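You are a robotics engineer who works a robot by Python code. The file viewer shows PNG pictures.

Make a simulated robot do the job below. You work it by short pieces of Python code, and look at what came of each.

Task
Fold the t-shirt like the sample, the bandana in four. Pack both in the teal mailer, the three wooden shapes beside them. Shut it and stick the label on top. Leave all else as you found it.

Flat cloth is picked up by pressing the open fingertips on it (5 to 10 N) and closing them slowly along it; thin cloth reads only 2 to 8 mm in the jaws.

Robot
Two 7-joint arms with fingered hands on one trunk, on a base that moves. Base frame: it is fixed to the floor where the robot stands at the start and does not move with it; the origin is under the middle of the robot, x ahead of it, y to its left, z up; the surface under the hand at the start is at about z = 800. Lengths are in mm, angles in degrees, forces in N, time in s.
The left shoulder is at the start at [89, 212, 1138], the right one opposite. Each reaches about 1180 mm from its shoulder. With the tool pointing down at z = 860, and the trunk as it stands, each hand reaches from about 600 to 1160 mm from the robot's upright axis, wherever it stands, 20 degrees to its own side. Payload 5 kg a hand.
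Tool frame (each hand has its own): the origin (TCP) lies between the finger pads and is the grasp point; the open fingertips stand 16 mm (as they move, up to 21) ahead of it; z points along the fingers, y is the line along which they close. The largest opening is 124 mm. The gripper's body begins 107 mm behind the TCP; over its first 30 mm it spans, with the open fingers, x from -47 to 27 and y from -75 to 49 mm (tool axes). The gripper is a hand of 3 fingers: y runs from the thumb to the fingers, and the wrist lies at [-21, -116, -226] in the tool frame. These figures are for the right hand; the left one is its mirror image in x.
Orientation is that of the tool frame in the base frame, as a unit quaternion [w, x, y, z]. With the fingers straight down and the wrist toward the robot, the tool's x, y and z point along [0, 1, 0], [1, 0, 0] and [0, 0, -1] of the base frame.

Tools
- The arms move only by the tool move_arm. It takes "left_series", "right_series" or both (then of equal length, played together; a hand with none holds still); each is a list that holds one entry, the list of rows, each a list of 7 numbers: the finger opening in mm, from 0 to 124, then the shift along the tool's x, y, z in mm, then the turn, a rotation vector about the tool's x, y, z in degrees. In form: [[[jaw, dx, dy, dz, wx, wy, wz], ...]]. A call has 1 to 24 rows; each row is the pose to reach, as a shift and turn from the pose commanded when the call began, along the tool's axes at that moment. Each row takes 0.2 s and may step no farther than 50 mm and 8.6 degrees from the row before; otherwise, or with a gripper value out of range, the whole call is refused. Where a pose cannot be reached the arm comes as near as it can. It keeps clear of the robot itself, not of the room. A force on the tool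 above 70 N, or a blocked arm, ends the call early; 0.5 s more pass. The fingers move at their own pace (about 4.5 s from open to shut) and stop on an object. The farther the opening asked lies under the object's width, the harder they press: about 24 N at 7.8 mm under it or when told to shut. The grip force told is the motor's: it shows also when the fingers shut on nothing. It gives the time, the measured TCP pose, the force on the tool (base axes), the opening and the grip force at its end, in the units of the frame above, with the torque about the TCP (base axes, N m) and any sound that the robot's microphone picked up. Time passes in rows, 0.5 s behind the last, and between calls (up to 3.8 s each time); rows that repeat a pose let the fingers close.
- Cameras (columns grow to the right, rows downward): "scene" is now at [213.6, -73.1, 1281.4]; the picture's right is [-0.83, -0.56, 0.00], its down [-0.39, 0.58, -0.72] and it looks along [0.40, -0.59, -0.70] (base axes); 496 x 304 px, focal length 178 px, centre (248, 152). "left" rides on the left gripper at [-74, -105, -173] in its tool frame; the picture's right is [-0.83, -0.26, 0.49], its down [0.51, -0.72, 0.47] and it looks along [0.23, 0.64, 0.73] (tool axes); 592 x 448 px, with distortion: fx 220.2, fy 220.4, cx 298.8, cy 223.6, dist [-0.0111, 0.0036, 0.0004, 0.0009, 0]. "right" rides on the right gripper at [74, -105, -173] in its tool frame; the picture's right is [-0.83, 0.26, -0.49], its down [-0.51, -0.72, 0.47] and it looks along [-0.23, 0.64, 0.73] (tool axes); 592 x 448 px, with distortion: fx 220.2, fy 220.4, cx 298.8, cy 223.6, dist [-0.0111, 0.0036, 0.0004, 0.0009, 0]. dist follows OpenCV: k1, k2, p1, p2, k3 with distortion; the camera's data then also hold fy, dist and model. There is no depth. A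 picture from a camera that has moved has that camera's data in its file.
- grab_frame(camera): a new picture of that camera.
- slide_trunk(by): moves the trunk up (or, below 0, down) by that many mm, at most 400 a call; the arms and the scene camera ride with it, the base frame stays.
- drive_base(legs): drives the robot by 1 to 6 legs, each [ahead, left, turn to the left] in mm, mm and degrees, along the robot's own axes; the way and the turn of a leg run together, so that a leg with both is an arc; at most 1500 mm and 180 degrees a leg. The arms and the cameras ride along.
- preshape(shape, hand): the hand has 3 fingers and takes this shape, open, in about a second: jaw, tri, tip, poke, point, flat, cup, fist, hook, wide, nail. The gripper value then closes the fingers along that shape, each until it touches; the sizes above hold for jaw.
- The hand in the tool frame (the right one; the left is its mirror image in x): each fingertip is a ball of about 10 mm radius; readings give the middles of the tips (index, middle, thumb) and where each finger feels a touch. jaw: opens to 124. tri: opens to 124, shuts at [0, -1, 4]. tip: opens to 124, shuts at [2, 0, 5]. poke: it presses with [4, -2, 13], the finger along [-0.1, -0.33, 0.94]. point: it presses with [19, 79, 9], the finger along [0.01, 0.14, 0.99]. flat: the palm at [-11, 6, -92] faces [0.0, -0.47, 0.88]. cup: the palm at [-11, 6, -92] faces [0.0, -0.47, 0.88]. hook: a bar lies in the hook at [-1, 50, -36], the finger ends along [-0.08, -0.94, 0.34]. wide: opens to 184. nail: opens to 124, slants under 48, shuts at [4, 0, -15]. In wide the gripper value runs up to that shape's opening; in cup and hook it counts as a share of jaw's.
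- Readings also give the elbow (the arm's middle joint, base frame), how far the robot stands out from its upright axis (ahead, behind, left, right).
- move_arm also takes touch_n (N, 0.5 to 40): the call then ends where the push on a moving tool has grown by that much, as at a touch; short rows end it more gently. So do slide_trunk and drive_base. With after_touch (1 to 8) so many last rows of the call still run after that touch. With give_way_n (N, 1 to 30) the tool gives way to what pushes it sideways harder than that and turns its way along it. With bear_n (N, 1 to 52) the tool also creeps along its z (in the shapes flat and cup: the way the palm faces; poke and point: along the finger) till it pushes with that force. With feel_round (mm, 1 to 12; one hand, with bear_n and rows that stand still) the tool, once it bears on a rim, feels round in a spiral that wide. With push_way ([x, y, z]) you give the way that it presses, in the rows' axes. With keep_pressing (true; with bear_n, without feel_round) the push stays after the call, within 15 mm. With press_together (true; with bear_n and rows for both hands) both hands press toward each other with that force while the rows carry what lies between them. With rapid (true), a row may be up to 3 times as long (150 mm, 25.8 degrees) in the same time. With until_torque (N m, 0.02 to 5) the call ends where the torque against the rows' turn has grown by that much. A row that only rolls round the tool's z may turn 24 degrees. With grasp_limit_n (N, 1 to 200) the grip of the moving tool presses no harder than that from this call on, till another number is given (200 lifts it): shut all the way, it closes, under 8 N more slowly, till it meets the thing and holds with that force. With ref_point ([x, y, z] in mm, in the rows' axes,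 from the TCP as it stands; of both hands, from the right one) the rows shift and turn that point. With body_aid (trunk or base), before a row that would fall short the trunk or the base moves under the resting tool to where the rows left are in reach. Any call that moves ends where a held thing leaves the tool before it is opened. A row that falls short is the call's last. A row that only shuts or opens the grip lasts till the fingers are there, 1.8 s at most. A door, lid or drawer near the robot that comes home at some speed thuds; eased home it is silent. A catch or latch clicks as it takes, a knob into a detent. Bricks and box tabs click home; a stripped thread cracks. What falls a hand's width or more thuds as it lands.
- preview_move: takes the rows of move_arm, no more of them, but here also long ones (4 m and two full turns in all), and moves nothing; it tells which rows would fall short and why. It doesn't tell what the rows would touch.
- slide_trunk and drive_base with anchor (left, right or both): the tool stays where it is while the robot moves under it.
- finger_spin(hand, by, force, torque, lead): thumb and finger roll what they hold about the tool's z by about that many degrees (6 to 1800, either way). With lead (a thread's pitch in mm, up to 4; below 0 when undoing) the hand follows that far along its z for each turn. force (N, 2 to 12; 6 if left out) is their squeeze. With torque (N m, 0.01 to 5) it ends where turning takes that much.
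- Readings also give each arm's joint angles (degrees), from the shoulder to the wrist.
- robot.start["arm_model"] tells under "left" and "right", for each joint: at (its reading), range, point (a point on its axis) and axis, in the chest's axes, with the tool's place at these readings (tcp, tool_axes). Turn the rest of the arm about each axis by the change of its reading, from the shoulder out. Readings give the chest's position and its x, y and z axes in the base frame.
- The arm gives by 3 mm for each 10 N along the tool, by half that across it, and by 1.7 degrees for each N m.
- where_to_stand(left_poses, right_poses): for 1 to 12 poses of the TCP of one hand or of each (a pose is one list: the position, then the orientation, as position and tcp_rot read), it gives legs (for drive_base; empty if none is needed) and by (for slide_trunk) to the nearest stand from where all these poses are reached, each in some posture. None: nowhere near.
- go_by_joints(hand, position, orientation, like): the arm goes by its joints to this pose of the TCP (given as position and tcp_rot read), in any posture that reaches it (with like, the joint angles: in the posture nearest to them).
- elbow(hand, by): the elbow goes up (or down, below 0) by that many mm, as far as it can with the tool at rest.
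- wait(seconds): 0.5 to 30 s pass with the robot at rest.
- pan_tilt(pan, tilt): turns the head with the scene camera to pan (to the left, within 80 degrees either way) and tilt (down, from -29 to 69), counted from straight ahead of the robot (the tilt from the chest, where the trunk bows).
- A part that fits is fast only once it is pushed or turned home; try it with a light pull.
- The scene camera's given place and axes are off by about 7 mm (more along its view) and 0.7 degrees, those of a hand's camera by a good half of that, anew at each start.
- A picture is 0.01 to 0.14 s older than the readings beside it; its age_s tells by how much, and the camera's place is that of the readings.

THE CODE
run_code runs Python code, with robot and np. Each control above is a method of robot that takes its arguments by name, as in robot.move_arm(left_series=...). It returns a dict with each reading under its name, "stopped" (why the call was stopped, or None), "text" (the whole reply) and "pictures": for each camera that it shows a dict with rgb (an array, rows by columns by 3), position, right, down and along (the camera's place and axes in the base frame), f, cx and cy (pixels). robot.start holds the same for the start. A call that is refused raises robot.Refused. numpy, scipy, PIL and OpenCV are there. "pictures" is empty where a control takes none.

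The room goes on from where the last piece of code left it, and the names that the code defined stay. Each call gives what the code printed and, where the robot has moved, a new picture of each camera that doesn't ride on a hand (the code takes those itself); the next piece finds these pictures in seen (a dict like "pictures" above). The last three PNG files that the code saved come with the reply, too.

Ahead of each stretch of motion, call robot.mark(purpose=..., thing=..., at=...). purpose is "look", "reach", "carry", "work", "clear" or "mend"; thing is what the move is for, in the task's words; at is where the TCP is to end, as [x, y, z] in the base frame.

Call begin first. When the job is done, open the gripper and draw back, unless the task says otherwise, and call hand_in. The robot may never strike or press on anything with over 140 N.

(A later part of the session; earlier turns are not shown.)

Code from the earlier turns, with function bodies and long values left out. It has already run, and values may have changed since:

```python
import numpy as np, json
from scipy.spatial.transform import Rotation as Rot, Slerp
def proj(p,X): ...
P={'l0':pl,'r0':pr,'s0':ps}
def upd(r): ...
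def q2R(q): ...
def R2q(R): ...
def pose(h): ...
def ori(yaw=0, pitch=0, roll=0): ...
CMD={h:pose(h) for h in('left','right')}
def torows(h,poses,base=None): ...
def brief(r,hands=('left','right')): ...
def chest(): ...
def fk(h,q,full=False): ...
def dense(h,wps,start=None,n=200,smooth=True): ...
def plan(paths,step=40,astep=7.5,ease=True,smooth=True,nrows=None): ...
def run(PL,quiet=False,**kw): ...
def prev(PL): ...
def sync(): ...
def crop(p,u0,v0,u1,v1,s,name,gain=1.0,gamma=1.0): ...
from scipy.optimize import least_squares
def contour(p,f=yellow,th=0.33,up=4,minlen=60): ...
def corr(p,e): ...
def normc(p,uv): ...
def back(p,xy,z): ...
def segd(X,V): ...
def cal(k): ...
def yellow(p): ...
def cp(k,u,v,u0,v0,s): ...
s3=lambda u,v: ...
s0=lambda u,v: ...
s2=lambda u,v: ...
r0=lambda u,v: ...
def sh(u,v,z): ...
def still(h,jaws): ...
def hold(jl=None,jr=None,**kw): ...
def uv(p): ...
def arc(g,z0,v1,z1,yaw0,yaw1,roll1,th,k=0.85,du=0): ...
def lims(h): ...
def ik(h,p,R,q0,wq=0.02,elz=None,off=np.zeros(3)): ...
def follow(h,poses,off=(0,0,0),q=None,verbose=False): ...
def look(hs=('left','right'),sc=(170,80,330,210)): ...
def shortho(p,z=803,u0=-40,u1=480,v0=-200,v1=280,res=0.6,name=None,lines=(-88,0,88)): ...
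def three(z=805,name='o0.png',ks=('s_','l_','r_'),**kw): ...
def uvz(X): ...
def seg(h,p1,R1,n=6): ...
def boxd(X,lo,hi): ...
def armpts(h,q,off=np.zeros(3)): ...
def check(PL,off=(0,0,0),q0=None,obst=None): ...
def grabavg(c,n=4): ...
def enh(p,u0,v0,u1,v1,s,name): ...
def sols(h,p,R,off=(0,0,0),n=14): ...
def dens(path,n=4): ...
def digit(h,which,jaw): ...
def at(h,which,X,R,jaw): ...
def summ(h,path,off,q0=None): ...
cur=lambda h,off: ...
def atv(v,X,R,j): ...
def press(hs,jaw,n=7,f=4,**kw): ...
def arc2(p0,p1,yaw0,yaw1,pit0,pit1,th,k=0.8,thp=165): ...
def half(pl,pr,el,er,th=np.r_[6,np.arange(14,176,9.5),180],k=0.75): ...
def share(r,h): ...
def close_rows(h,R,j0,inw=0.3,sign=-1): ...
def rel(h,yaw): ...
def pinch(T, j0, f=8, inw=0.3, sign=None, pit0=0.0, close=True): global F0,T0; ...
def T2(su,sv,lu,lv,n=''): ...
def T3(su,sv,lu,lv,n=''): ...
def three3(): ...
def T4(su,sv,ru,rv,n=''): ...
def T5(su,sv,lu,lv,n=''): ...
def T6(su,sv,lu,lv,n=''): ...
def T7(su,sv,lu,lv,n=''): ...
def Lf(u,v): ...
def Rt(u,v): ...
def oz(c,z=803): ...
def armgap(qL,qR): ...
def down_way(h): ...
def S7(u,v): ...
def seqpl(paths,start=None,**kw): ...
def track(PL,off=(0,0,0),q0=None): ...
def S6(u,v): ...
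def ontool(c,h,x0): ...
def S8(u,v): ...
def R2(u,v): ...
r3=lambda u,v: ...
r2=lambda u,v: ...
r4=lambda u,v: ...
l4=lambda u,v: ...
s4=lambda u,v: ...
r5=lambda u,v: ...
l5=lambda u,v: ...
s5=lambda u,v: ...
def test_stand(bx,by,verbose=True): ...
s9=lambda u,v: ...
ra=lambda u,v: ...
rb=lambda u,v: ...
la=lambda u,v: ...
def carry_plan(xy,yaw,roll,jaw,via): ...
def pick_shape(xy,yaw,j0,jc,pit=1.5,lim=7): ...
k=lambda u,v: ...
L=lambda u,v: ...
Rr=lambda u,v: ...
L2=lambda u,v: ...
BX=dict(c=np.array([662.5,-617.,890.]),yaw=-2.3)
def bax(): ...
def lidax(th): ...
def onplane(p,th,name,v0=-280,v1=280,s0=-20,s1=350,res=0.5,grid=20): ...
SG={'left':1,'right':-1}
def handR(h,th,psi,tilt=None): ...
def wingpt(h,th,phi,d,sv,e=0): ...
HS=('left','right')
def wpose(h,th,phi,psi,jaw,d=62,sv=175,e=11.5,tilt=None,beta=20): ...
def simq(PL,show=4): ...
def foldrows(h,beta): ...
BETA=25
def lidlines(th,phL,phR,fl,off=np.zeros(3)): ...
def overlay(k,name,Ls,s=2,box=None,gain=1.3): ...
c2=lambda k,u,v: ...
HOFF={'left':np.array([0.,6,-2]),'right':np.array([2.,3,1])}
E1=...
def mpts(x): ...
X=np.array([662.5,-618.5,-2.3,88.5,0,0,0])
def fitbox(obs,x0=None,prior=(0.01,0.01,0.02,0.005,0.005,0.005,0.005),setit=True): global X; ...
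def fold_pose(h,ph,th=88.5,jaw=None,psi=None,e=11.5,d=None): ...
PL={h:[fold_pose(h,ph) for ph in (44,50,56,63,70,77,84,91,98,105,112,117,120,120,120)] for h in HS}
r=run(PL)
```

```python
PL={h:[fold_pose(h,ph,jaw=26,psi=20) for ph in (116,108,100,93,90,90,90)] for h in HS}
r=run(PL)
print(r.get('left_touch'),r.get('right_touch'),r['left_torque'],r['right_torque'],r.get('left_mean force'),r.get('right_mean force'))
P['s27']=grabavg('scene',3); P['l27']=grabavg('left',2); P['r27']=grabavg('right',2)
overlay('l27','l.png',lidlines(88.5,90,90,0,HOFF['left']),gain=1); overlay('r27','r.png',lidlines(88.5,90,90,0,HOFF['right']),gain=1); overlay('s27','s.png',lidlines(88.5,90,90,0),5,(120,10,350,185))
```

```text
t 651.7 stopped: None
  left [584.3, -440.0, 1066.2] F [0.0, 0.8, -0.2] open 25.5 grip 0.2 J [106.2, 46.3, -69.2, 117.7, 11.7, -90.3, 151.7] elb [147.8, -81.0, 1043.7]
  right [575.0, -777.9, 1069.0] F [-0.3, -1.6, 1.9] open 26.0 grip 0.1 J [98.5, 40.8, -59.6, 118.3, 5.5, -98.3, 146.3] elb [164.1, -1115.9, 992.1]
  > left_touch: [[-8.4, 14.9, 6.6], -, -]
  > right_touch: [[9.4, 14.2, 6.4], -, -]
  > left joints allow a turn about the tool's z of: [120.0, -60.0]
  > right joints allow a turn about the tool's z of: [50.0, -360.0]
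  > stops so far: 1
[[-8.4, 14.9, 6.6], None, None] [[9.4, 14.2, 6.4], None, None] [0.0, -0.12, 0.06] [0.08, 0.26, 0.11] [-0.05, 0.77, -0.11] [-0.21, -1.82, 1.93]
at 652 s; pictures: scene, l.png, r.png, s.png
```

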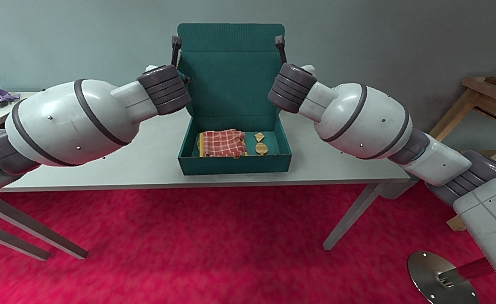

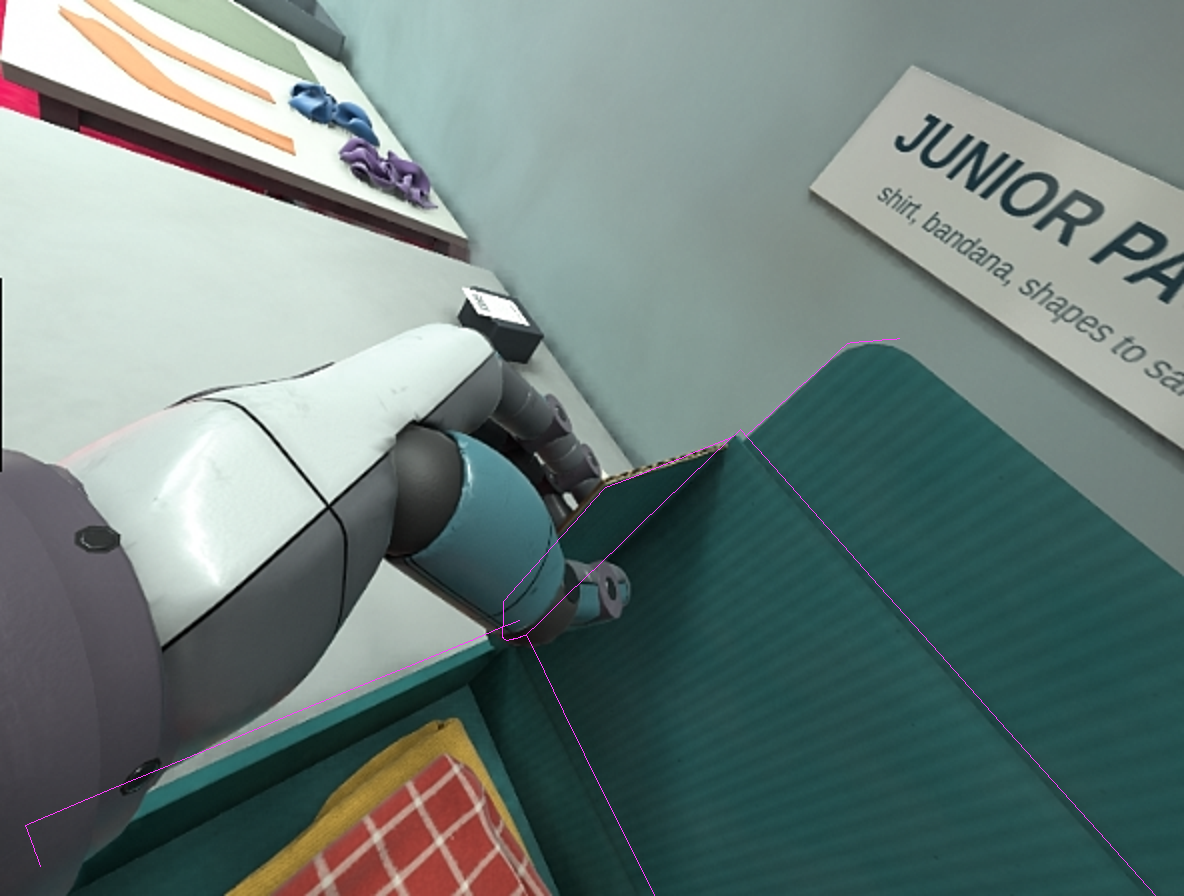

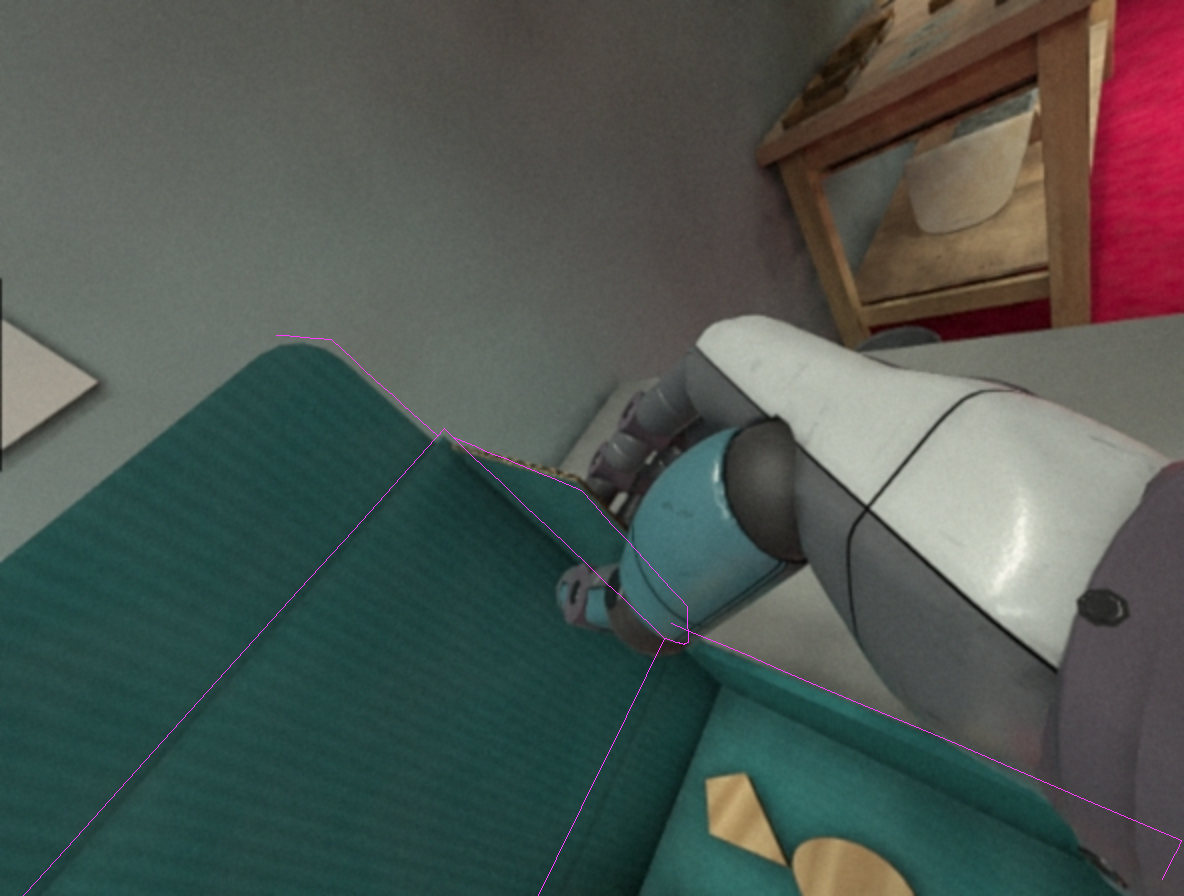

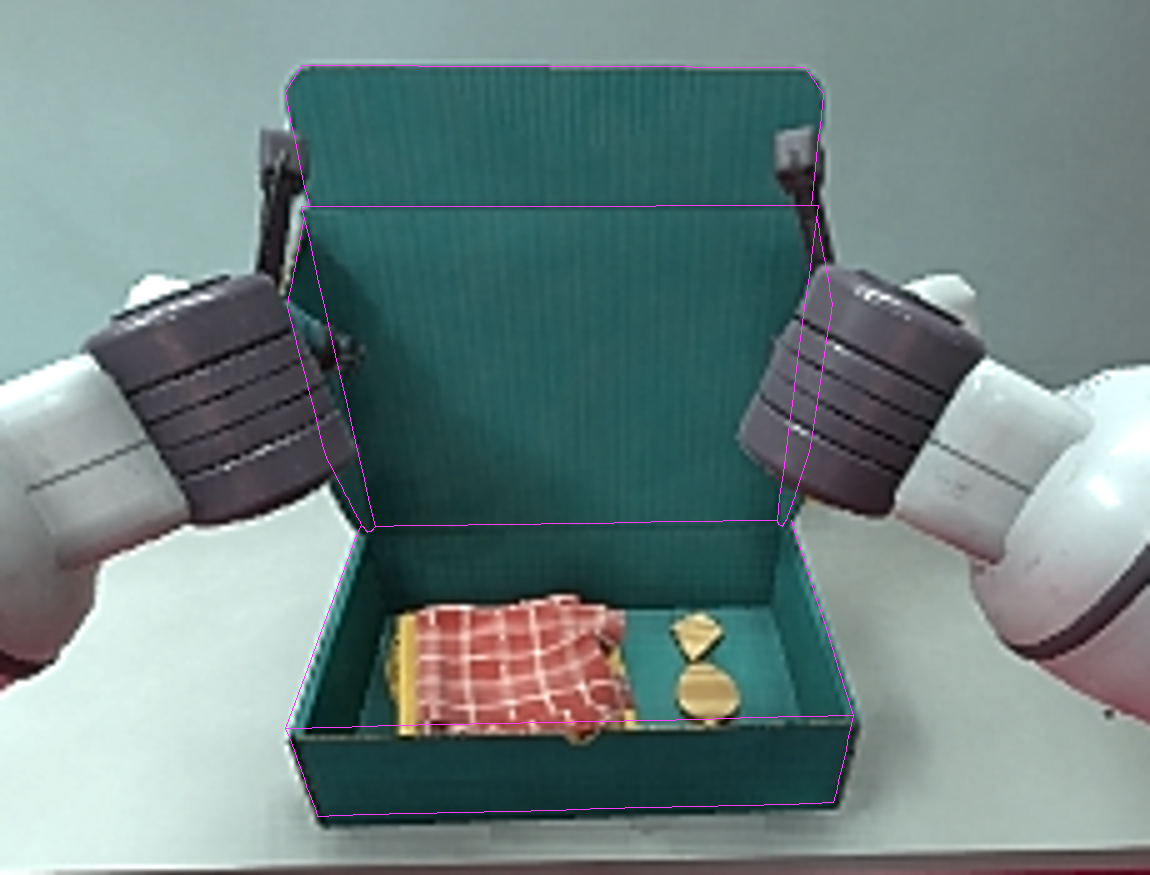

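```python
fitbox([('s27',(120,10,5),dict(FL=(290,738),FR=(858,722),FLb=(322,827),FRb=(840,810),lidL=(301,208),lidR=(819,208))),('l27',(0,0,2),dict(wL=(602,483),lidL=(737,434))),('r27',(0,0,2),dict(wR=(588,481),lidR=(446,436)))],x0=[650,-616,-1.9,89,88,88,0])
TH=X[3]
def fp2(h,ph): return wpose(h,TH,ph,np.interp(ph,[90,140],[20,30]),28,np.interp(ph,[90,140],[58,55]),175,11.5,tilt=88.5,beta=BETA)
for h in HS: print(CMD[h][0],fp2(h,90)[0])
PL={h:[fp2(h,ph) for ph in (96,106,116,124,131,135,137,137,137)] for h in HS}
print(track(PL)[0])
r=run(PL)
print(r.get('left_touch'),r.get('right_touch'),r.get('left_mean force'),r.get('right_mean force'))
P['s28']=grabavg('scene',3); P['l28']=grabavg('left',2); P['r28']=grabavg('right',2)
overlay('l28','l.png',lidlines(TH,137,137,0,HOFF['left']),4,(220,130,480,360),gain=1.3); overlay('r28','r.png',lidlines(TH,137,137,0,HOFF['right']),4,(120,130,380,360),gain=1.3); overlay('s28','s.png',lidlines(TH,137,137,0),5,(120,10,350,185))
```

```text
cx cy yaw th phL phR flap [ 647.5 -617.    -1.6   89.6   87.8   87.8    0. ] res [0.6 0.1 0.8 0.4 0.7 1.1 0.3 3.9 1.1 6.7]
[ 584.4 -440.5 1066.4] [ 582.4 -442.7 1067.7]
[ 575.2 -777.9 1069.4] [ 574.9 -778.3 1070.7]
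133.64958572818682
t 654.1 stopped: None
  left [589.8, -484.4, 1068.7] F [-0.5, 1.6, -0.2] open 27.2 grip 0.0 J [106.4, 45.3, -69.1, 116.9, 13.8, -82.4, 148.4] elb [154.0, -86.9, 1043.9]
  right [584.6, -736.5, 1070.3] F [-0.1, -2.4, 1.7] open 26.9 grip 0.1 J [98.7, 40.3, -59.6, 117.4, 8.6, -89.4, 142.7] elb [167.0, -1113.1, 993.0]
  > left_touch: [[-12.8, 22.6, 16.3], -, -]
  > right_touch: [[14.2, 22.6, 15.5], -, -]
  > left joints allow a turn about the tool's z of: [100.0, -70.0]
  > right joints allow a turn about the tool's z of: [60.0, -360.0]
  > stops so far: 1
[[-12.8, 22.6, 16.3], None, None] [[14.2, 22.6, 15.5], None, None] [-0.36, 1.68, -0.39] [-0.38, -2.65, 1.59]
at 654 s; pictures: scene, l.png, r.png, s.png
```

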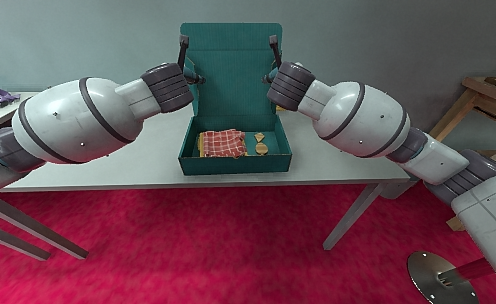

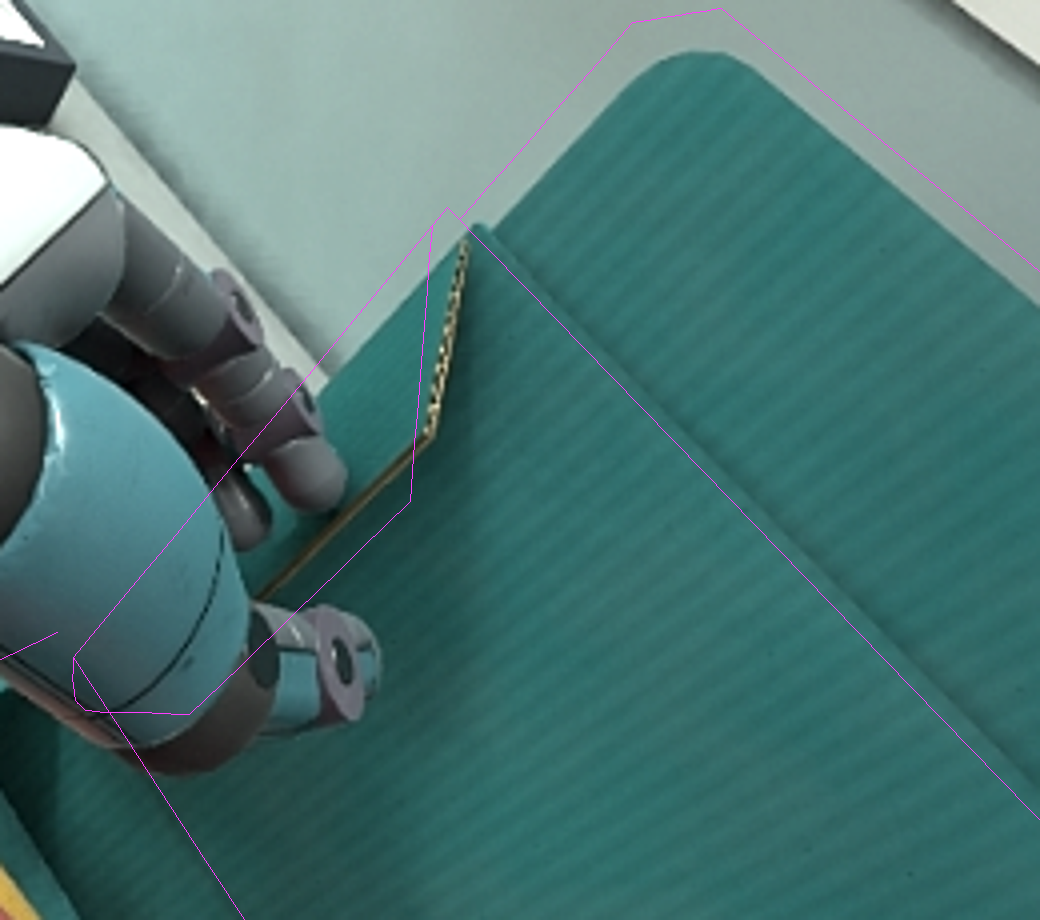

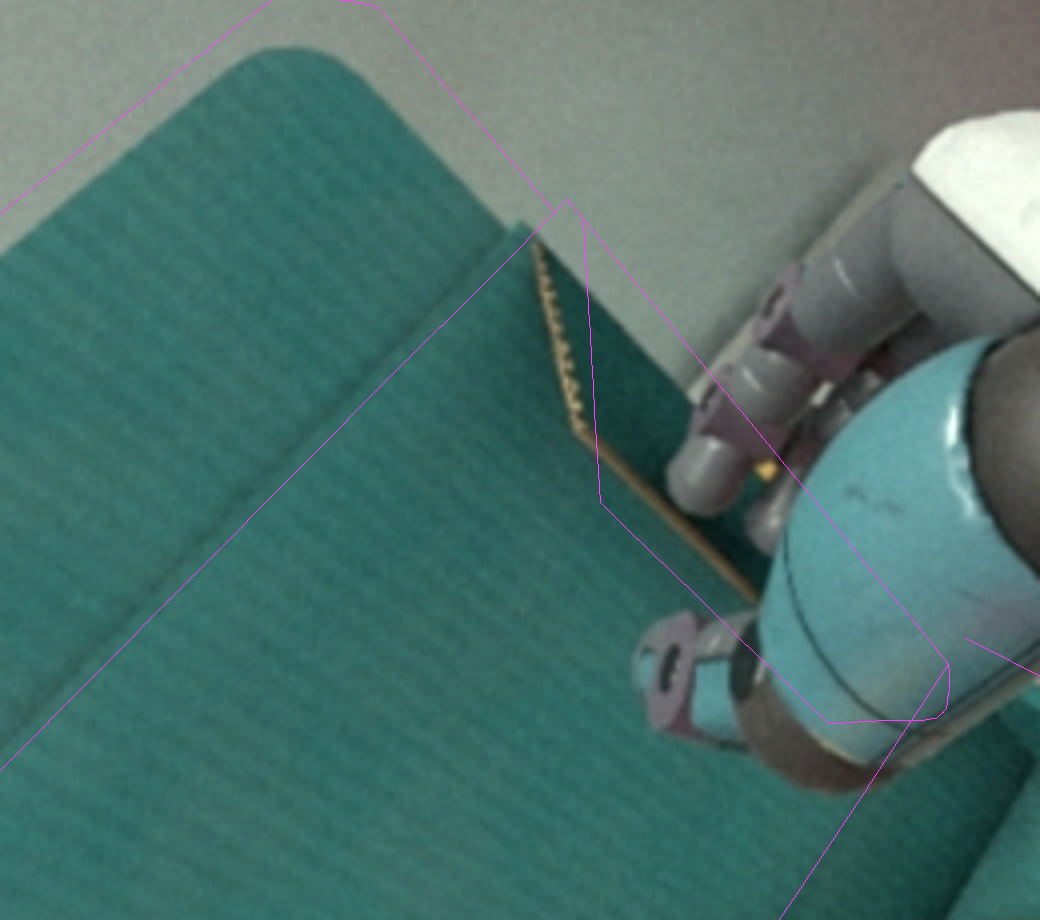

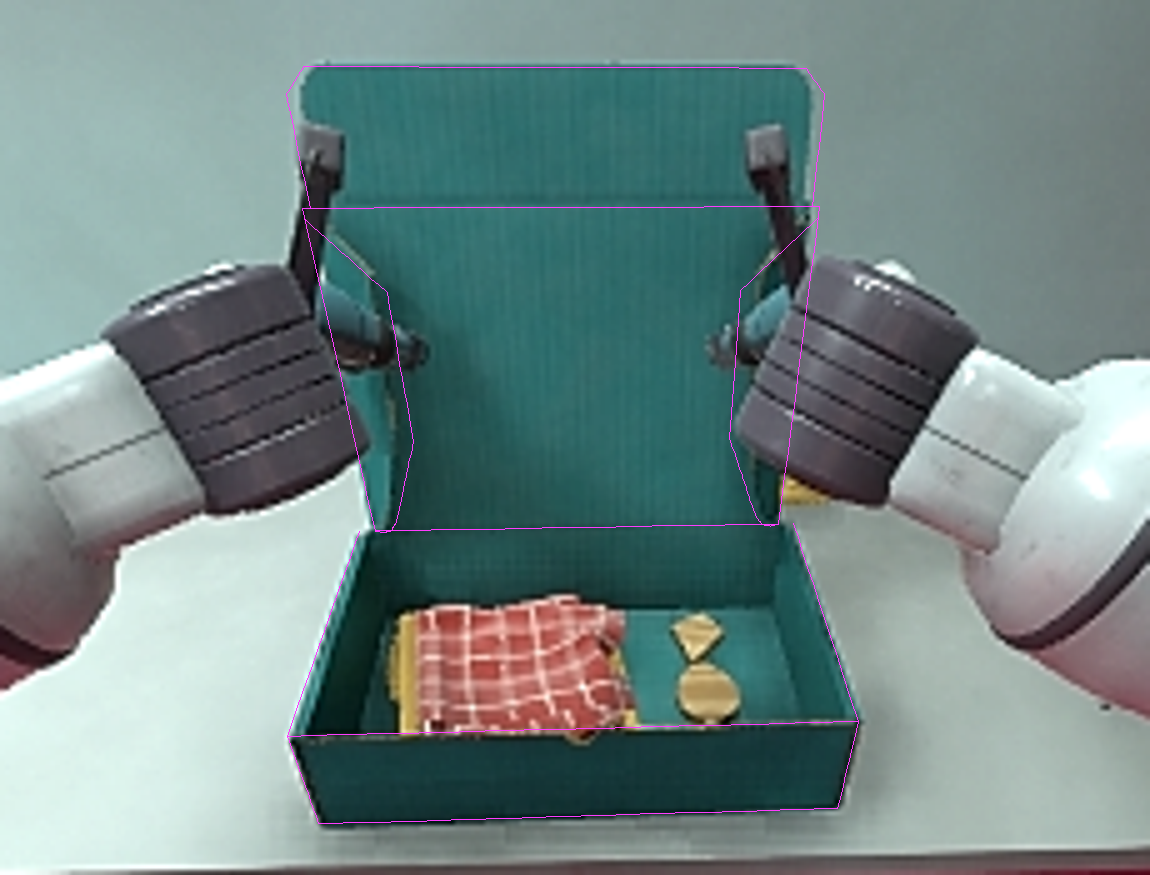

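```python
def cpose(h,n_,o_,psi,jaw,th=None,sv=175):
    th=TH if th is None else th; s,l,n=lidax(th)
    Xp=BX['c']+HOFF[h]+(176+o_)*SG[h]*l+sv*s+n_*n
    return at(h,'fingers',Xp,handR(h,th,psi,88.5)*Rot.from_euler('y',SG[h]*BETA,degrees=True),jaw)
W=[(-57,-8,27,28),(-56,20,26,28),(-56,38,28,28),(-78,58,40,32),(-50,108,60,38),(18,80,80,42)]
PL=plan({h:[cpose(h,*w) for w in W] for h in HS},step=20,astep=7)
print(len(PL['left'])); Q=simq(PL,6); print(track(PL)[0])
robot.mark(purpose='mend',thing='teal mailer (lid wings)',at=[float(v) for v in cpose('right',13,-25,80,38)[0]])
r=run(PL)
P['s29']=grabavg('scene',4); P['l29']=grabavg('left',3); P['r29']=grabavg('right',3)
overlay('l29','l.png',lidlines(TH,74,74,0,HOFF['left']),2,gain=1.2); overlay('r29','r.png',lidlines(TH,74,74,0,HOFF['right']),2,gain=1.2); overlay('s29','s.png',lidlines(TH,74,74,0),5,(120,10,350,185))
```

```text
14
left max step [ 3.4  4.6  5.3  6.7 23.  10.9 25.5]
    0 [106.4  45.3 -69.1 116.9  13.8 -82.4 148.4] [ 153.3  -87.1 1044.2]
    6 [104.1  61.5 -66.9 121.3  21.5 -62.8 142.8] [  52.1    0.7 1065.8]
    12 [107.   62.9 -67.4  93.1  98.6 -27.6  57.1] [  45.6    7.  1081.2]
    14 [105.   57.1 -62.1  84.8 109.6 -34.3  41.3] [  81.5  -19.2 1062.9]
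right max step [ 2.6  4.9  2.5  6.3 16.9 10.8 18.6]
    0 [ 98.7  40.3 -59.6 117.4   8.6 -89.4 142.7] [  166.6 -1112.7   993. ]
    6 [ 94.4  57.1 -54.8 123.9  18.5 -72.1 139.3] [   68.5 -1213.1  1017.6]
    12 [100.1  63.7 -58.7  98.7  82.5 -29.9  72.2] [   37.4 -1242.8  1060.2]
    14 [ 99.6  58.3 -55.3  90.6  96.2 -34.2  54.1] [   71.2 -1218.8  1044.7]
145.4276418652654
t 658.3 stopped: None
  left [641.2, -357.0, 1067.7] F [0.1, 0.1, -0.8] open 40.6 grip 0.1 J [109.7, 58.5, -69.6, 85.2, 113.3, -31.0, 40.3] elb [79.0, -14.1, 1083.9]
  right [628.7, -866.2, 1070.7] F [0.2, 0.5, 1.9] open 39.8 grip 0.1 J [103.7, 59.6, -61.6, 90.6, 99.2, -31.4, 53.5] elb [70.0, -1223.9, 1064.0]
  > left joints allow a turn about the tool's z of: [110.0, -140.0]
  > right joints allow a turn about the tool's z of: [150.0, -140.0]
  > stops so far: 1
at 658 s; pictures: scene, l.png, r.png, s.png
```

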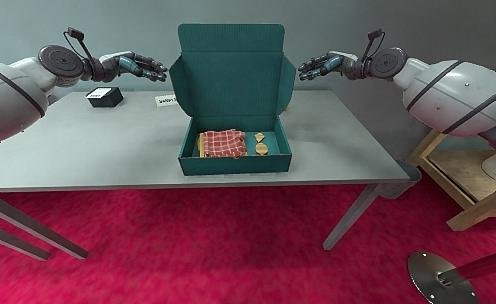

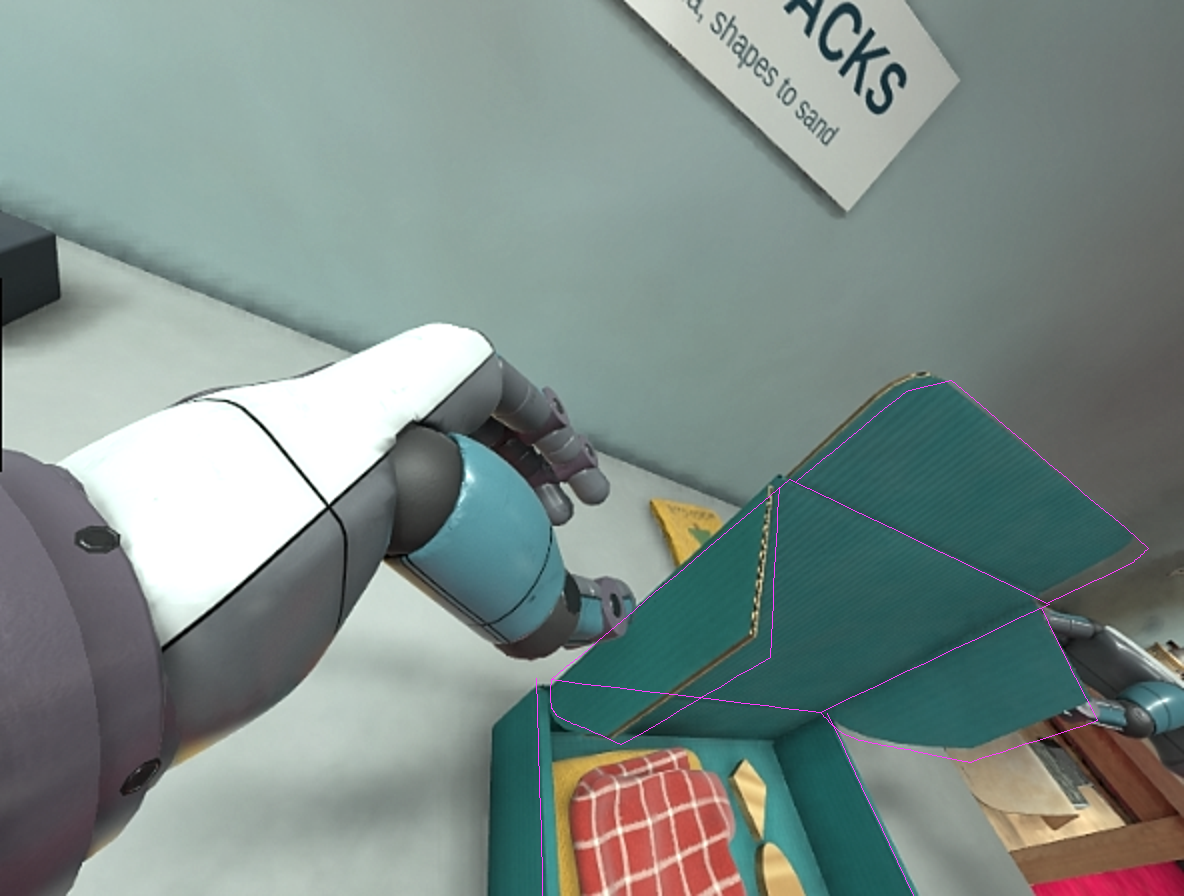

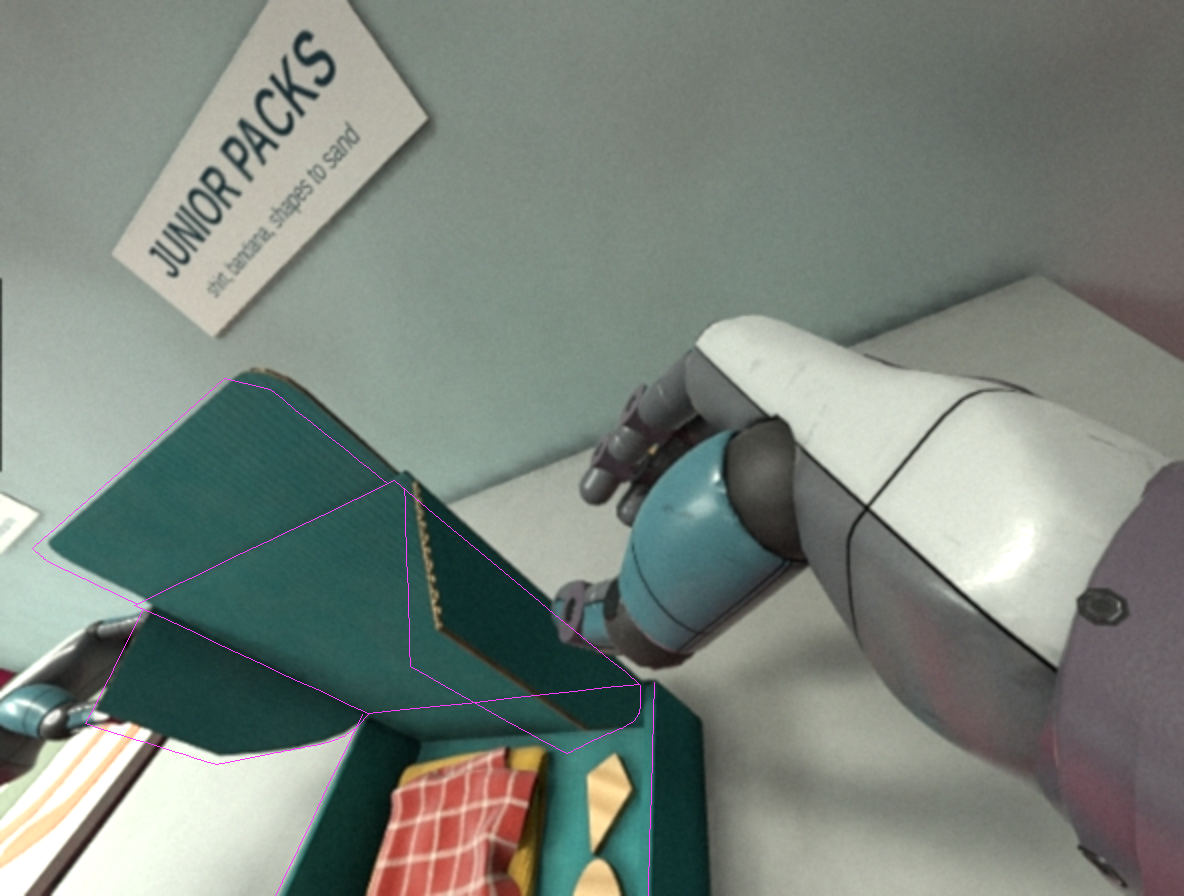

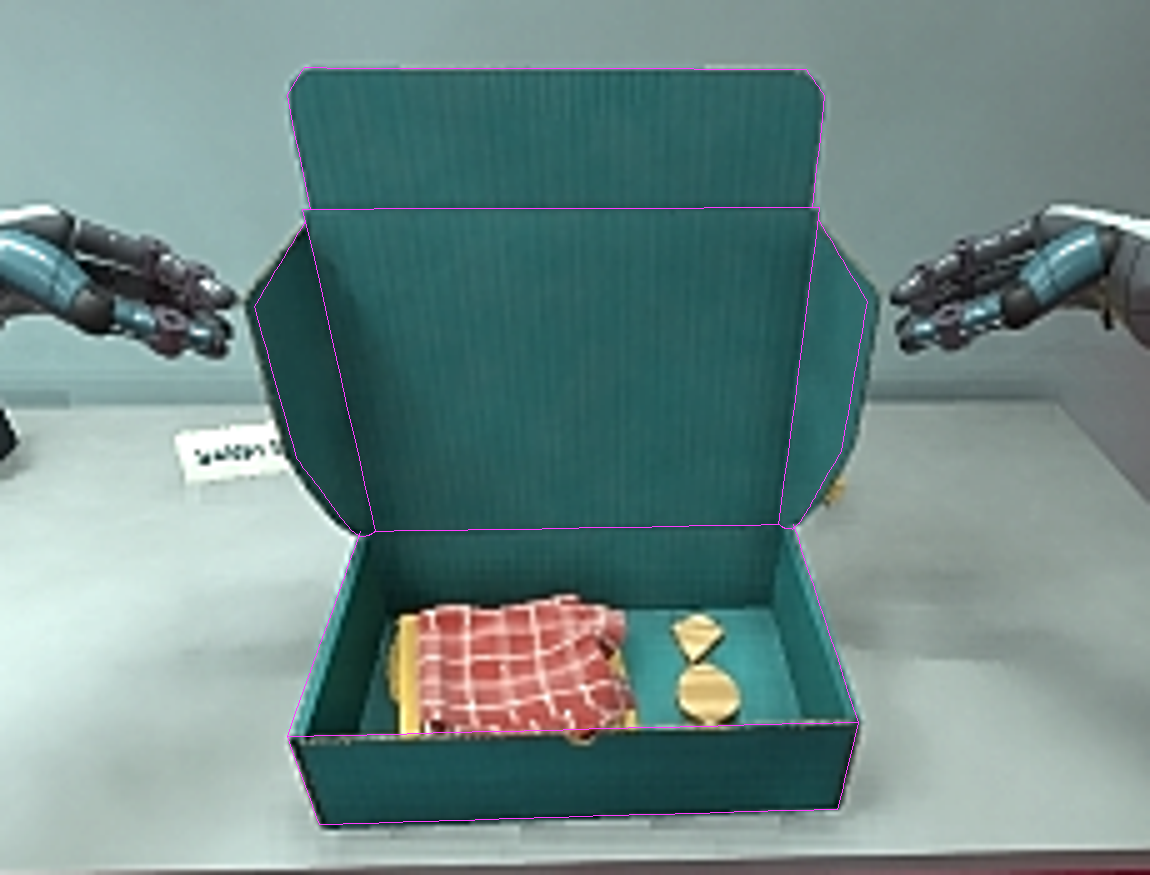

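```python
fitbox([('s29',(120,10,5),dict(FL=(290,738),FR=(858,722),FLb=(322,827),FRb=(840,810),lidL=(302,209),lidR=(819,208),wL=(245,300),wR=(880,297))),('l29',(0,0,2),dict(wL=(753,635),lidL=(779,475),lidR=(1040,607))),('r29',(0,0,2),dict(wR=(440,630),lidR=(406,471),lidL=(152,609)))],x0=[648,-617,-1.6,89.6,70,70,0])
```

```text
cx cy yaw th phL phR flap [ 647.2 -616.6   -1.2   91.2   67.6   64.6    0. ] res [0.4 0.4 0.2 0.3 0.6 0.8 0.3 1.  0.2 2.4 5.4 0.5 1.4 7.9]
at 658 s; pictures: none, as the robot has not moved
```

```python
TH=90.5
W=[(17,30,80,42),(14,-8,80,41),(12,-26,80,35),(12,-31,80,30)]
PL=plan({h:[cpose(h,*w) for w in W] for h in HS},step=11,astep=7)
PL={h:PL[h]+[PL[h][-1]]*2 for h in HS}
robot.mark(purpose='work',thing='teal mailer (lid wings)',at=[float(v) for v in PL['right'][-1][0]])
r=run(PL)
print(r.get('left_touch'),r.get('right_touch'),r.get('left_mean force'),r.get('right_mean force'),r['left_fingertips'],r['right_fingertips'])
P['s30']=grabavg('scene',4); P['l30']=grabavg('left',3); P['r30']=grabavg('right',3)
overlay('l30','l.png',lidlines(TH,148,148,0,HOFF['left']),2,gain=1.2); overlay('r30','r.png',lidlines(TH,148,148,0,HOFF['right']),2,gain=1.2); overlay('s30','s.png',lidlines(TH,148,148,0),5,(120,10,350,185))
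```

```text
t 661.6 stopped: None
  left [639.8, -465.5, 1068.6] F [0.2, 3.6, -0.7] open 20.4 grip 2.8 J [116.5, 53.7, -79.7, 91.2, 95.7, -23.4, 63.2] elb [115.0, -39.1, 1106.2]
  right [634.0, -756.7, 1070.9] F [-0.5, -2.4, 2.3] open 21.3 grip 2.5 J [107.6, 52.9, -66.7, 94.2, 81.3, -29.6, 73.1] elb [117.0, -1189.1, 1064.9]
  > left_touch: [[-8.0, 10.0, 2.5], [15.7, 10.8, 3.6], [-0.6, -8.7, 6.8]]
  > right_touch: [[8.2, 9.4, 2.4], -, [1.2, -10.2, 6.6]]
  > left joints allow a turn about the tool's z of: [140.0, -160.0]
  > right joints allow a turn about the tool's z of: [160.0, -10.0]
  > stops so far: 1
[[-8.0, 10.0, 2.5], [15.7, 10.8, 3.6], [-0.6, -8.7, 6.8]] [[8.2, 9.4, 2.4], None, [1.2, -10.2, 6.6]] [0.32, 3.14, -0.78] [-0.36, -2.04, 2.03] [[-8.7, 19.4, 3.5], [14.2, 19.8, 5.4], [1.5, -16.8, 1.7]] [[9.3, 17.2, 3.8], [-15.2, 19.3, 3.6], [-1.4, -18.0, 2.0]]
at 662 s; pictures: scene, l.png, r.png, s.png
```

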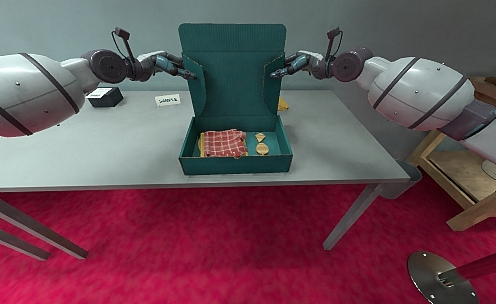

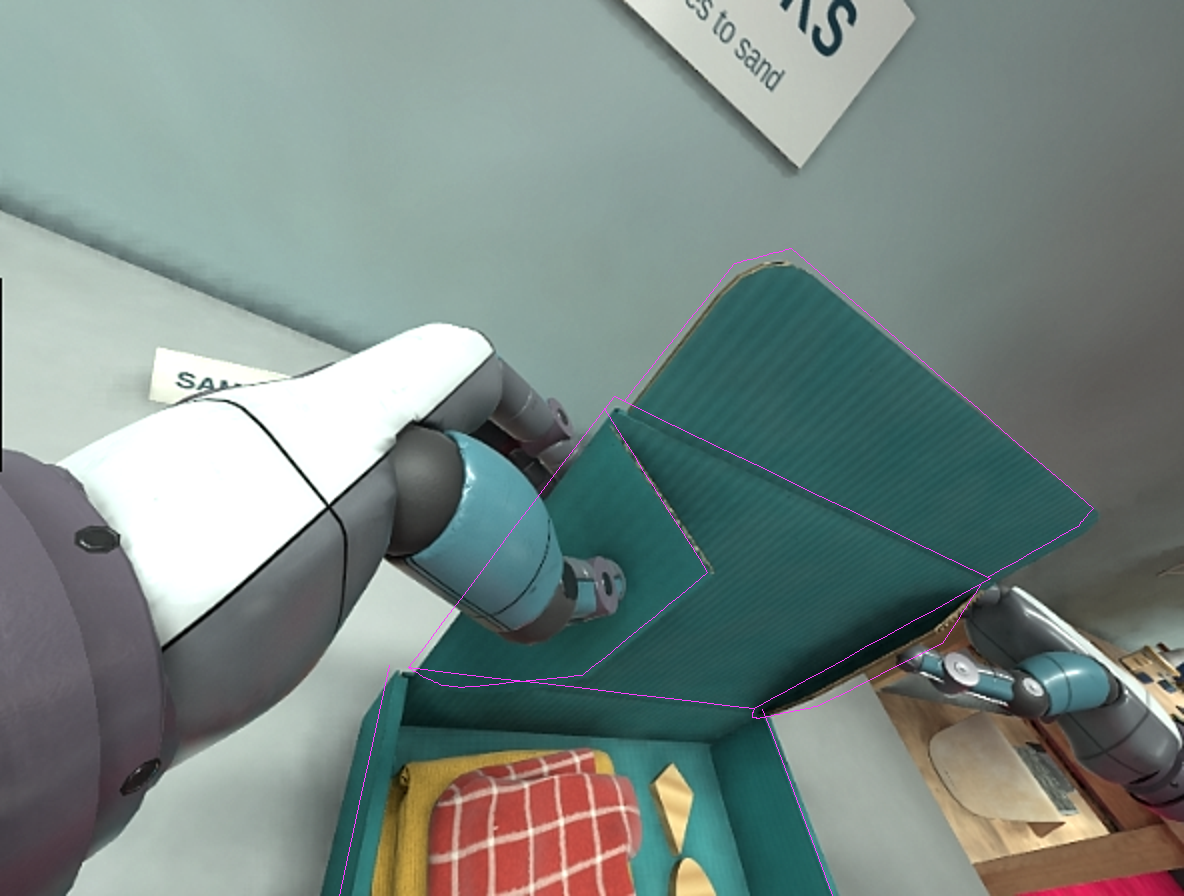

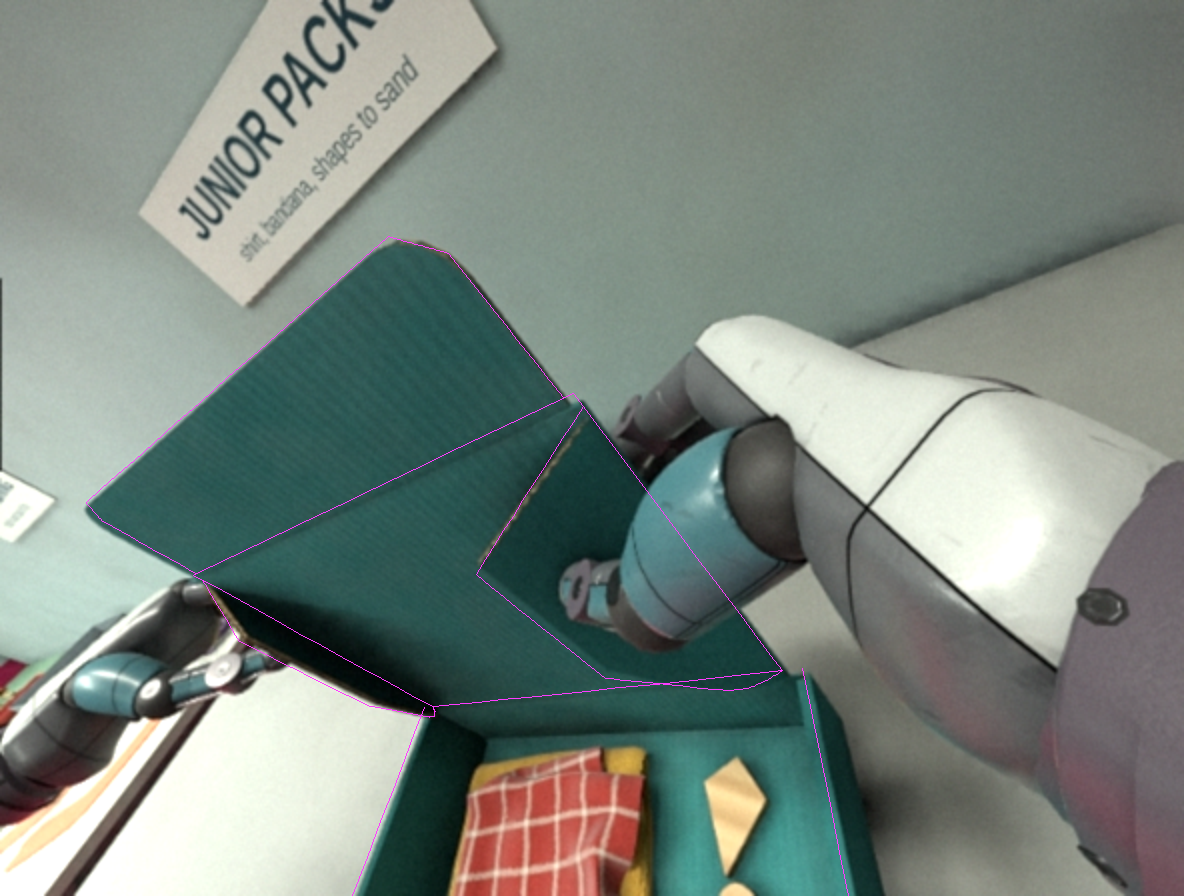

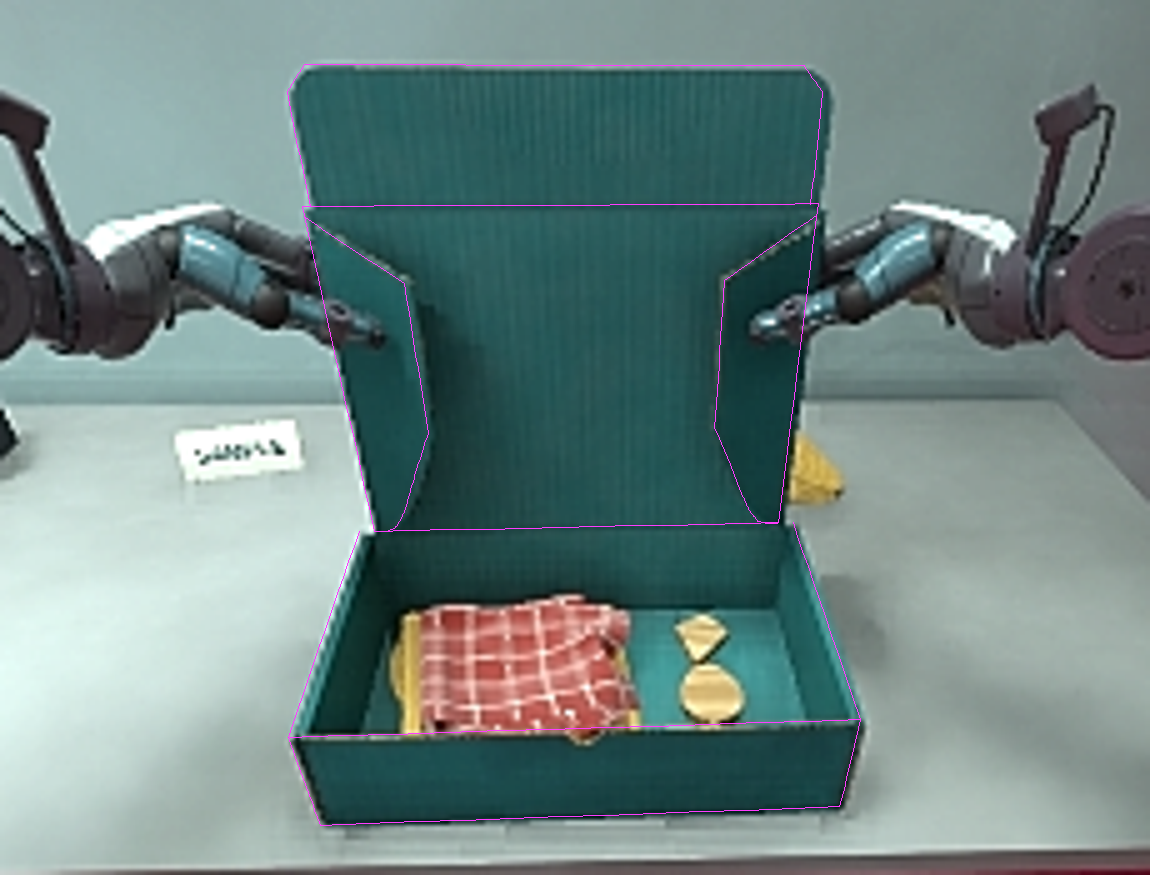

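```python
W=[(14,-28,80,42),(17,0,80,44),(20,55,80,44)]
PL=plan({h:[cpose(h,*w) for w in W] for h in HS},step=14,astep=7)
PL={h:[cpose(h,13,-31,80,40)]+PL[h][1:] for h in HS}
robot.mark(purpose='clear',thing='teal mailer (lid wings)',at=[float(v) for v in PL['right'][-1][0]])
r=run(PL)
P['s31']=grabavg('scene',4); P['l31']=grabavg('left',3); P['r31']=grabavg('right',3)
overlay('l31','l.png',lidlines(TH,88,88,0,HOFF['left']),2,gain=1.2); overlay('r31','r.png',lidlines(TH,88,88,0,HOFF['right']),2,gain=1.2); overlay('s31','s.png',lidlines(TH,88,88,0),5,(120,10,350,185))
```

```text
t 665.0 stopped: None
  left [642.5, -381.6, 1067.4] F [0.0, 0.1, -0.8] open 44.2 grip 0.1 J [111.3, 57.6, -72.2, 86.7, 110.3, -28.5, 45.0] elb [86.1, -18.0, 1089.0]
  right [634.3, -840.3, 1069.7] F [0.1, 0.5, 2.0] open 45.1 grip 0.0 J [104.9, 57.6, -63.0, 90.7, 96.4, -30.9, 56.4] elb [84.0, -1214.0, 1062.9]
  > left joints allow a turn about the tool's z of: [120.0, -140.0]
  > right joints allow a turn about the tool's z of: [150.0, -140.0]
  > stops so far: 1
at 665 s; pictures: scene, l.png, r.png, s.png
```

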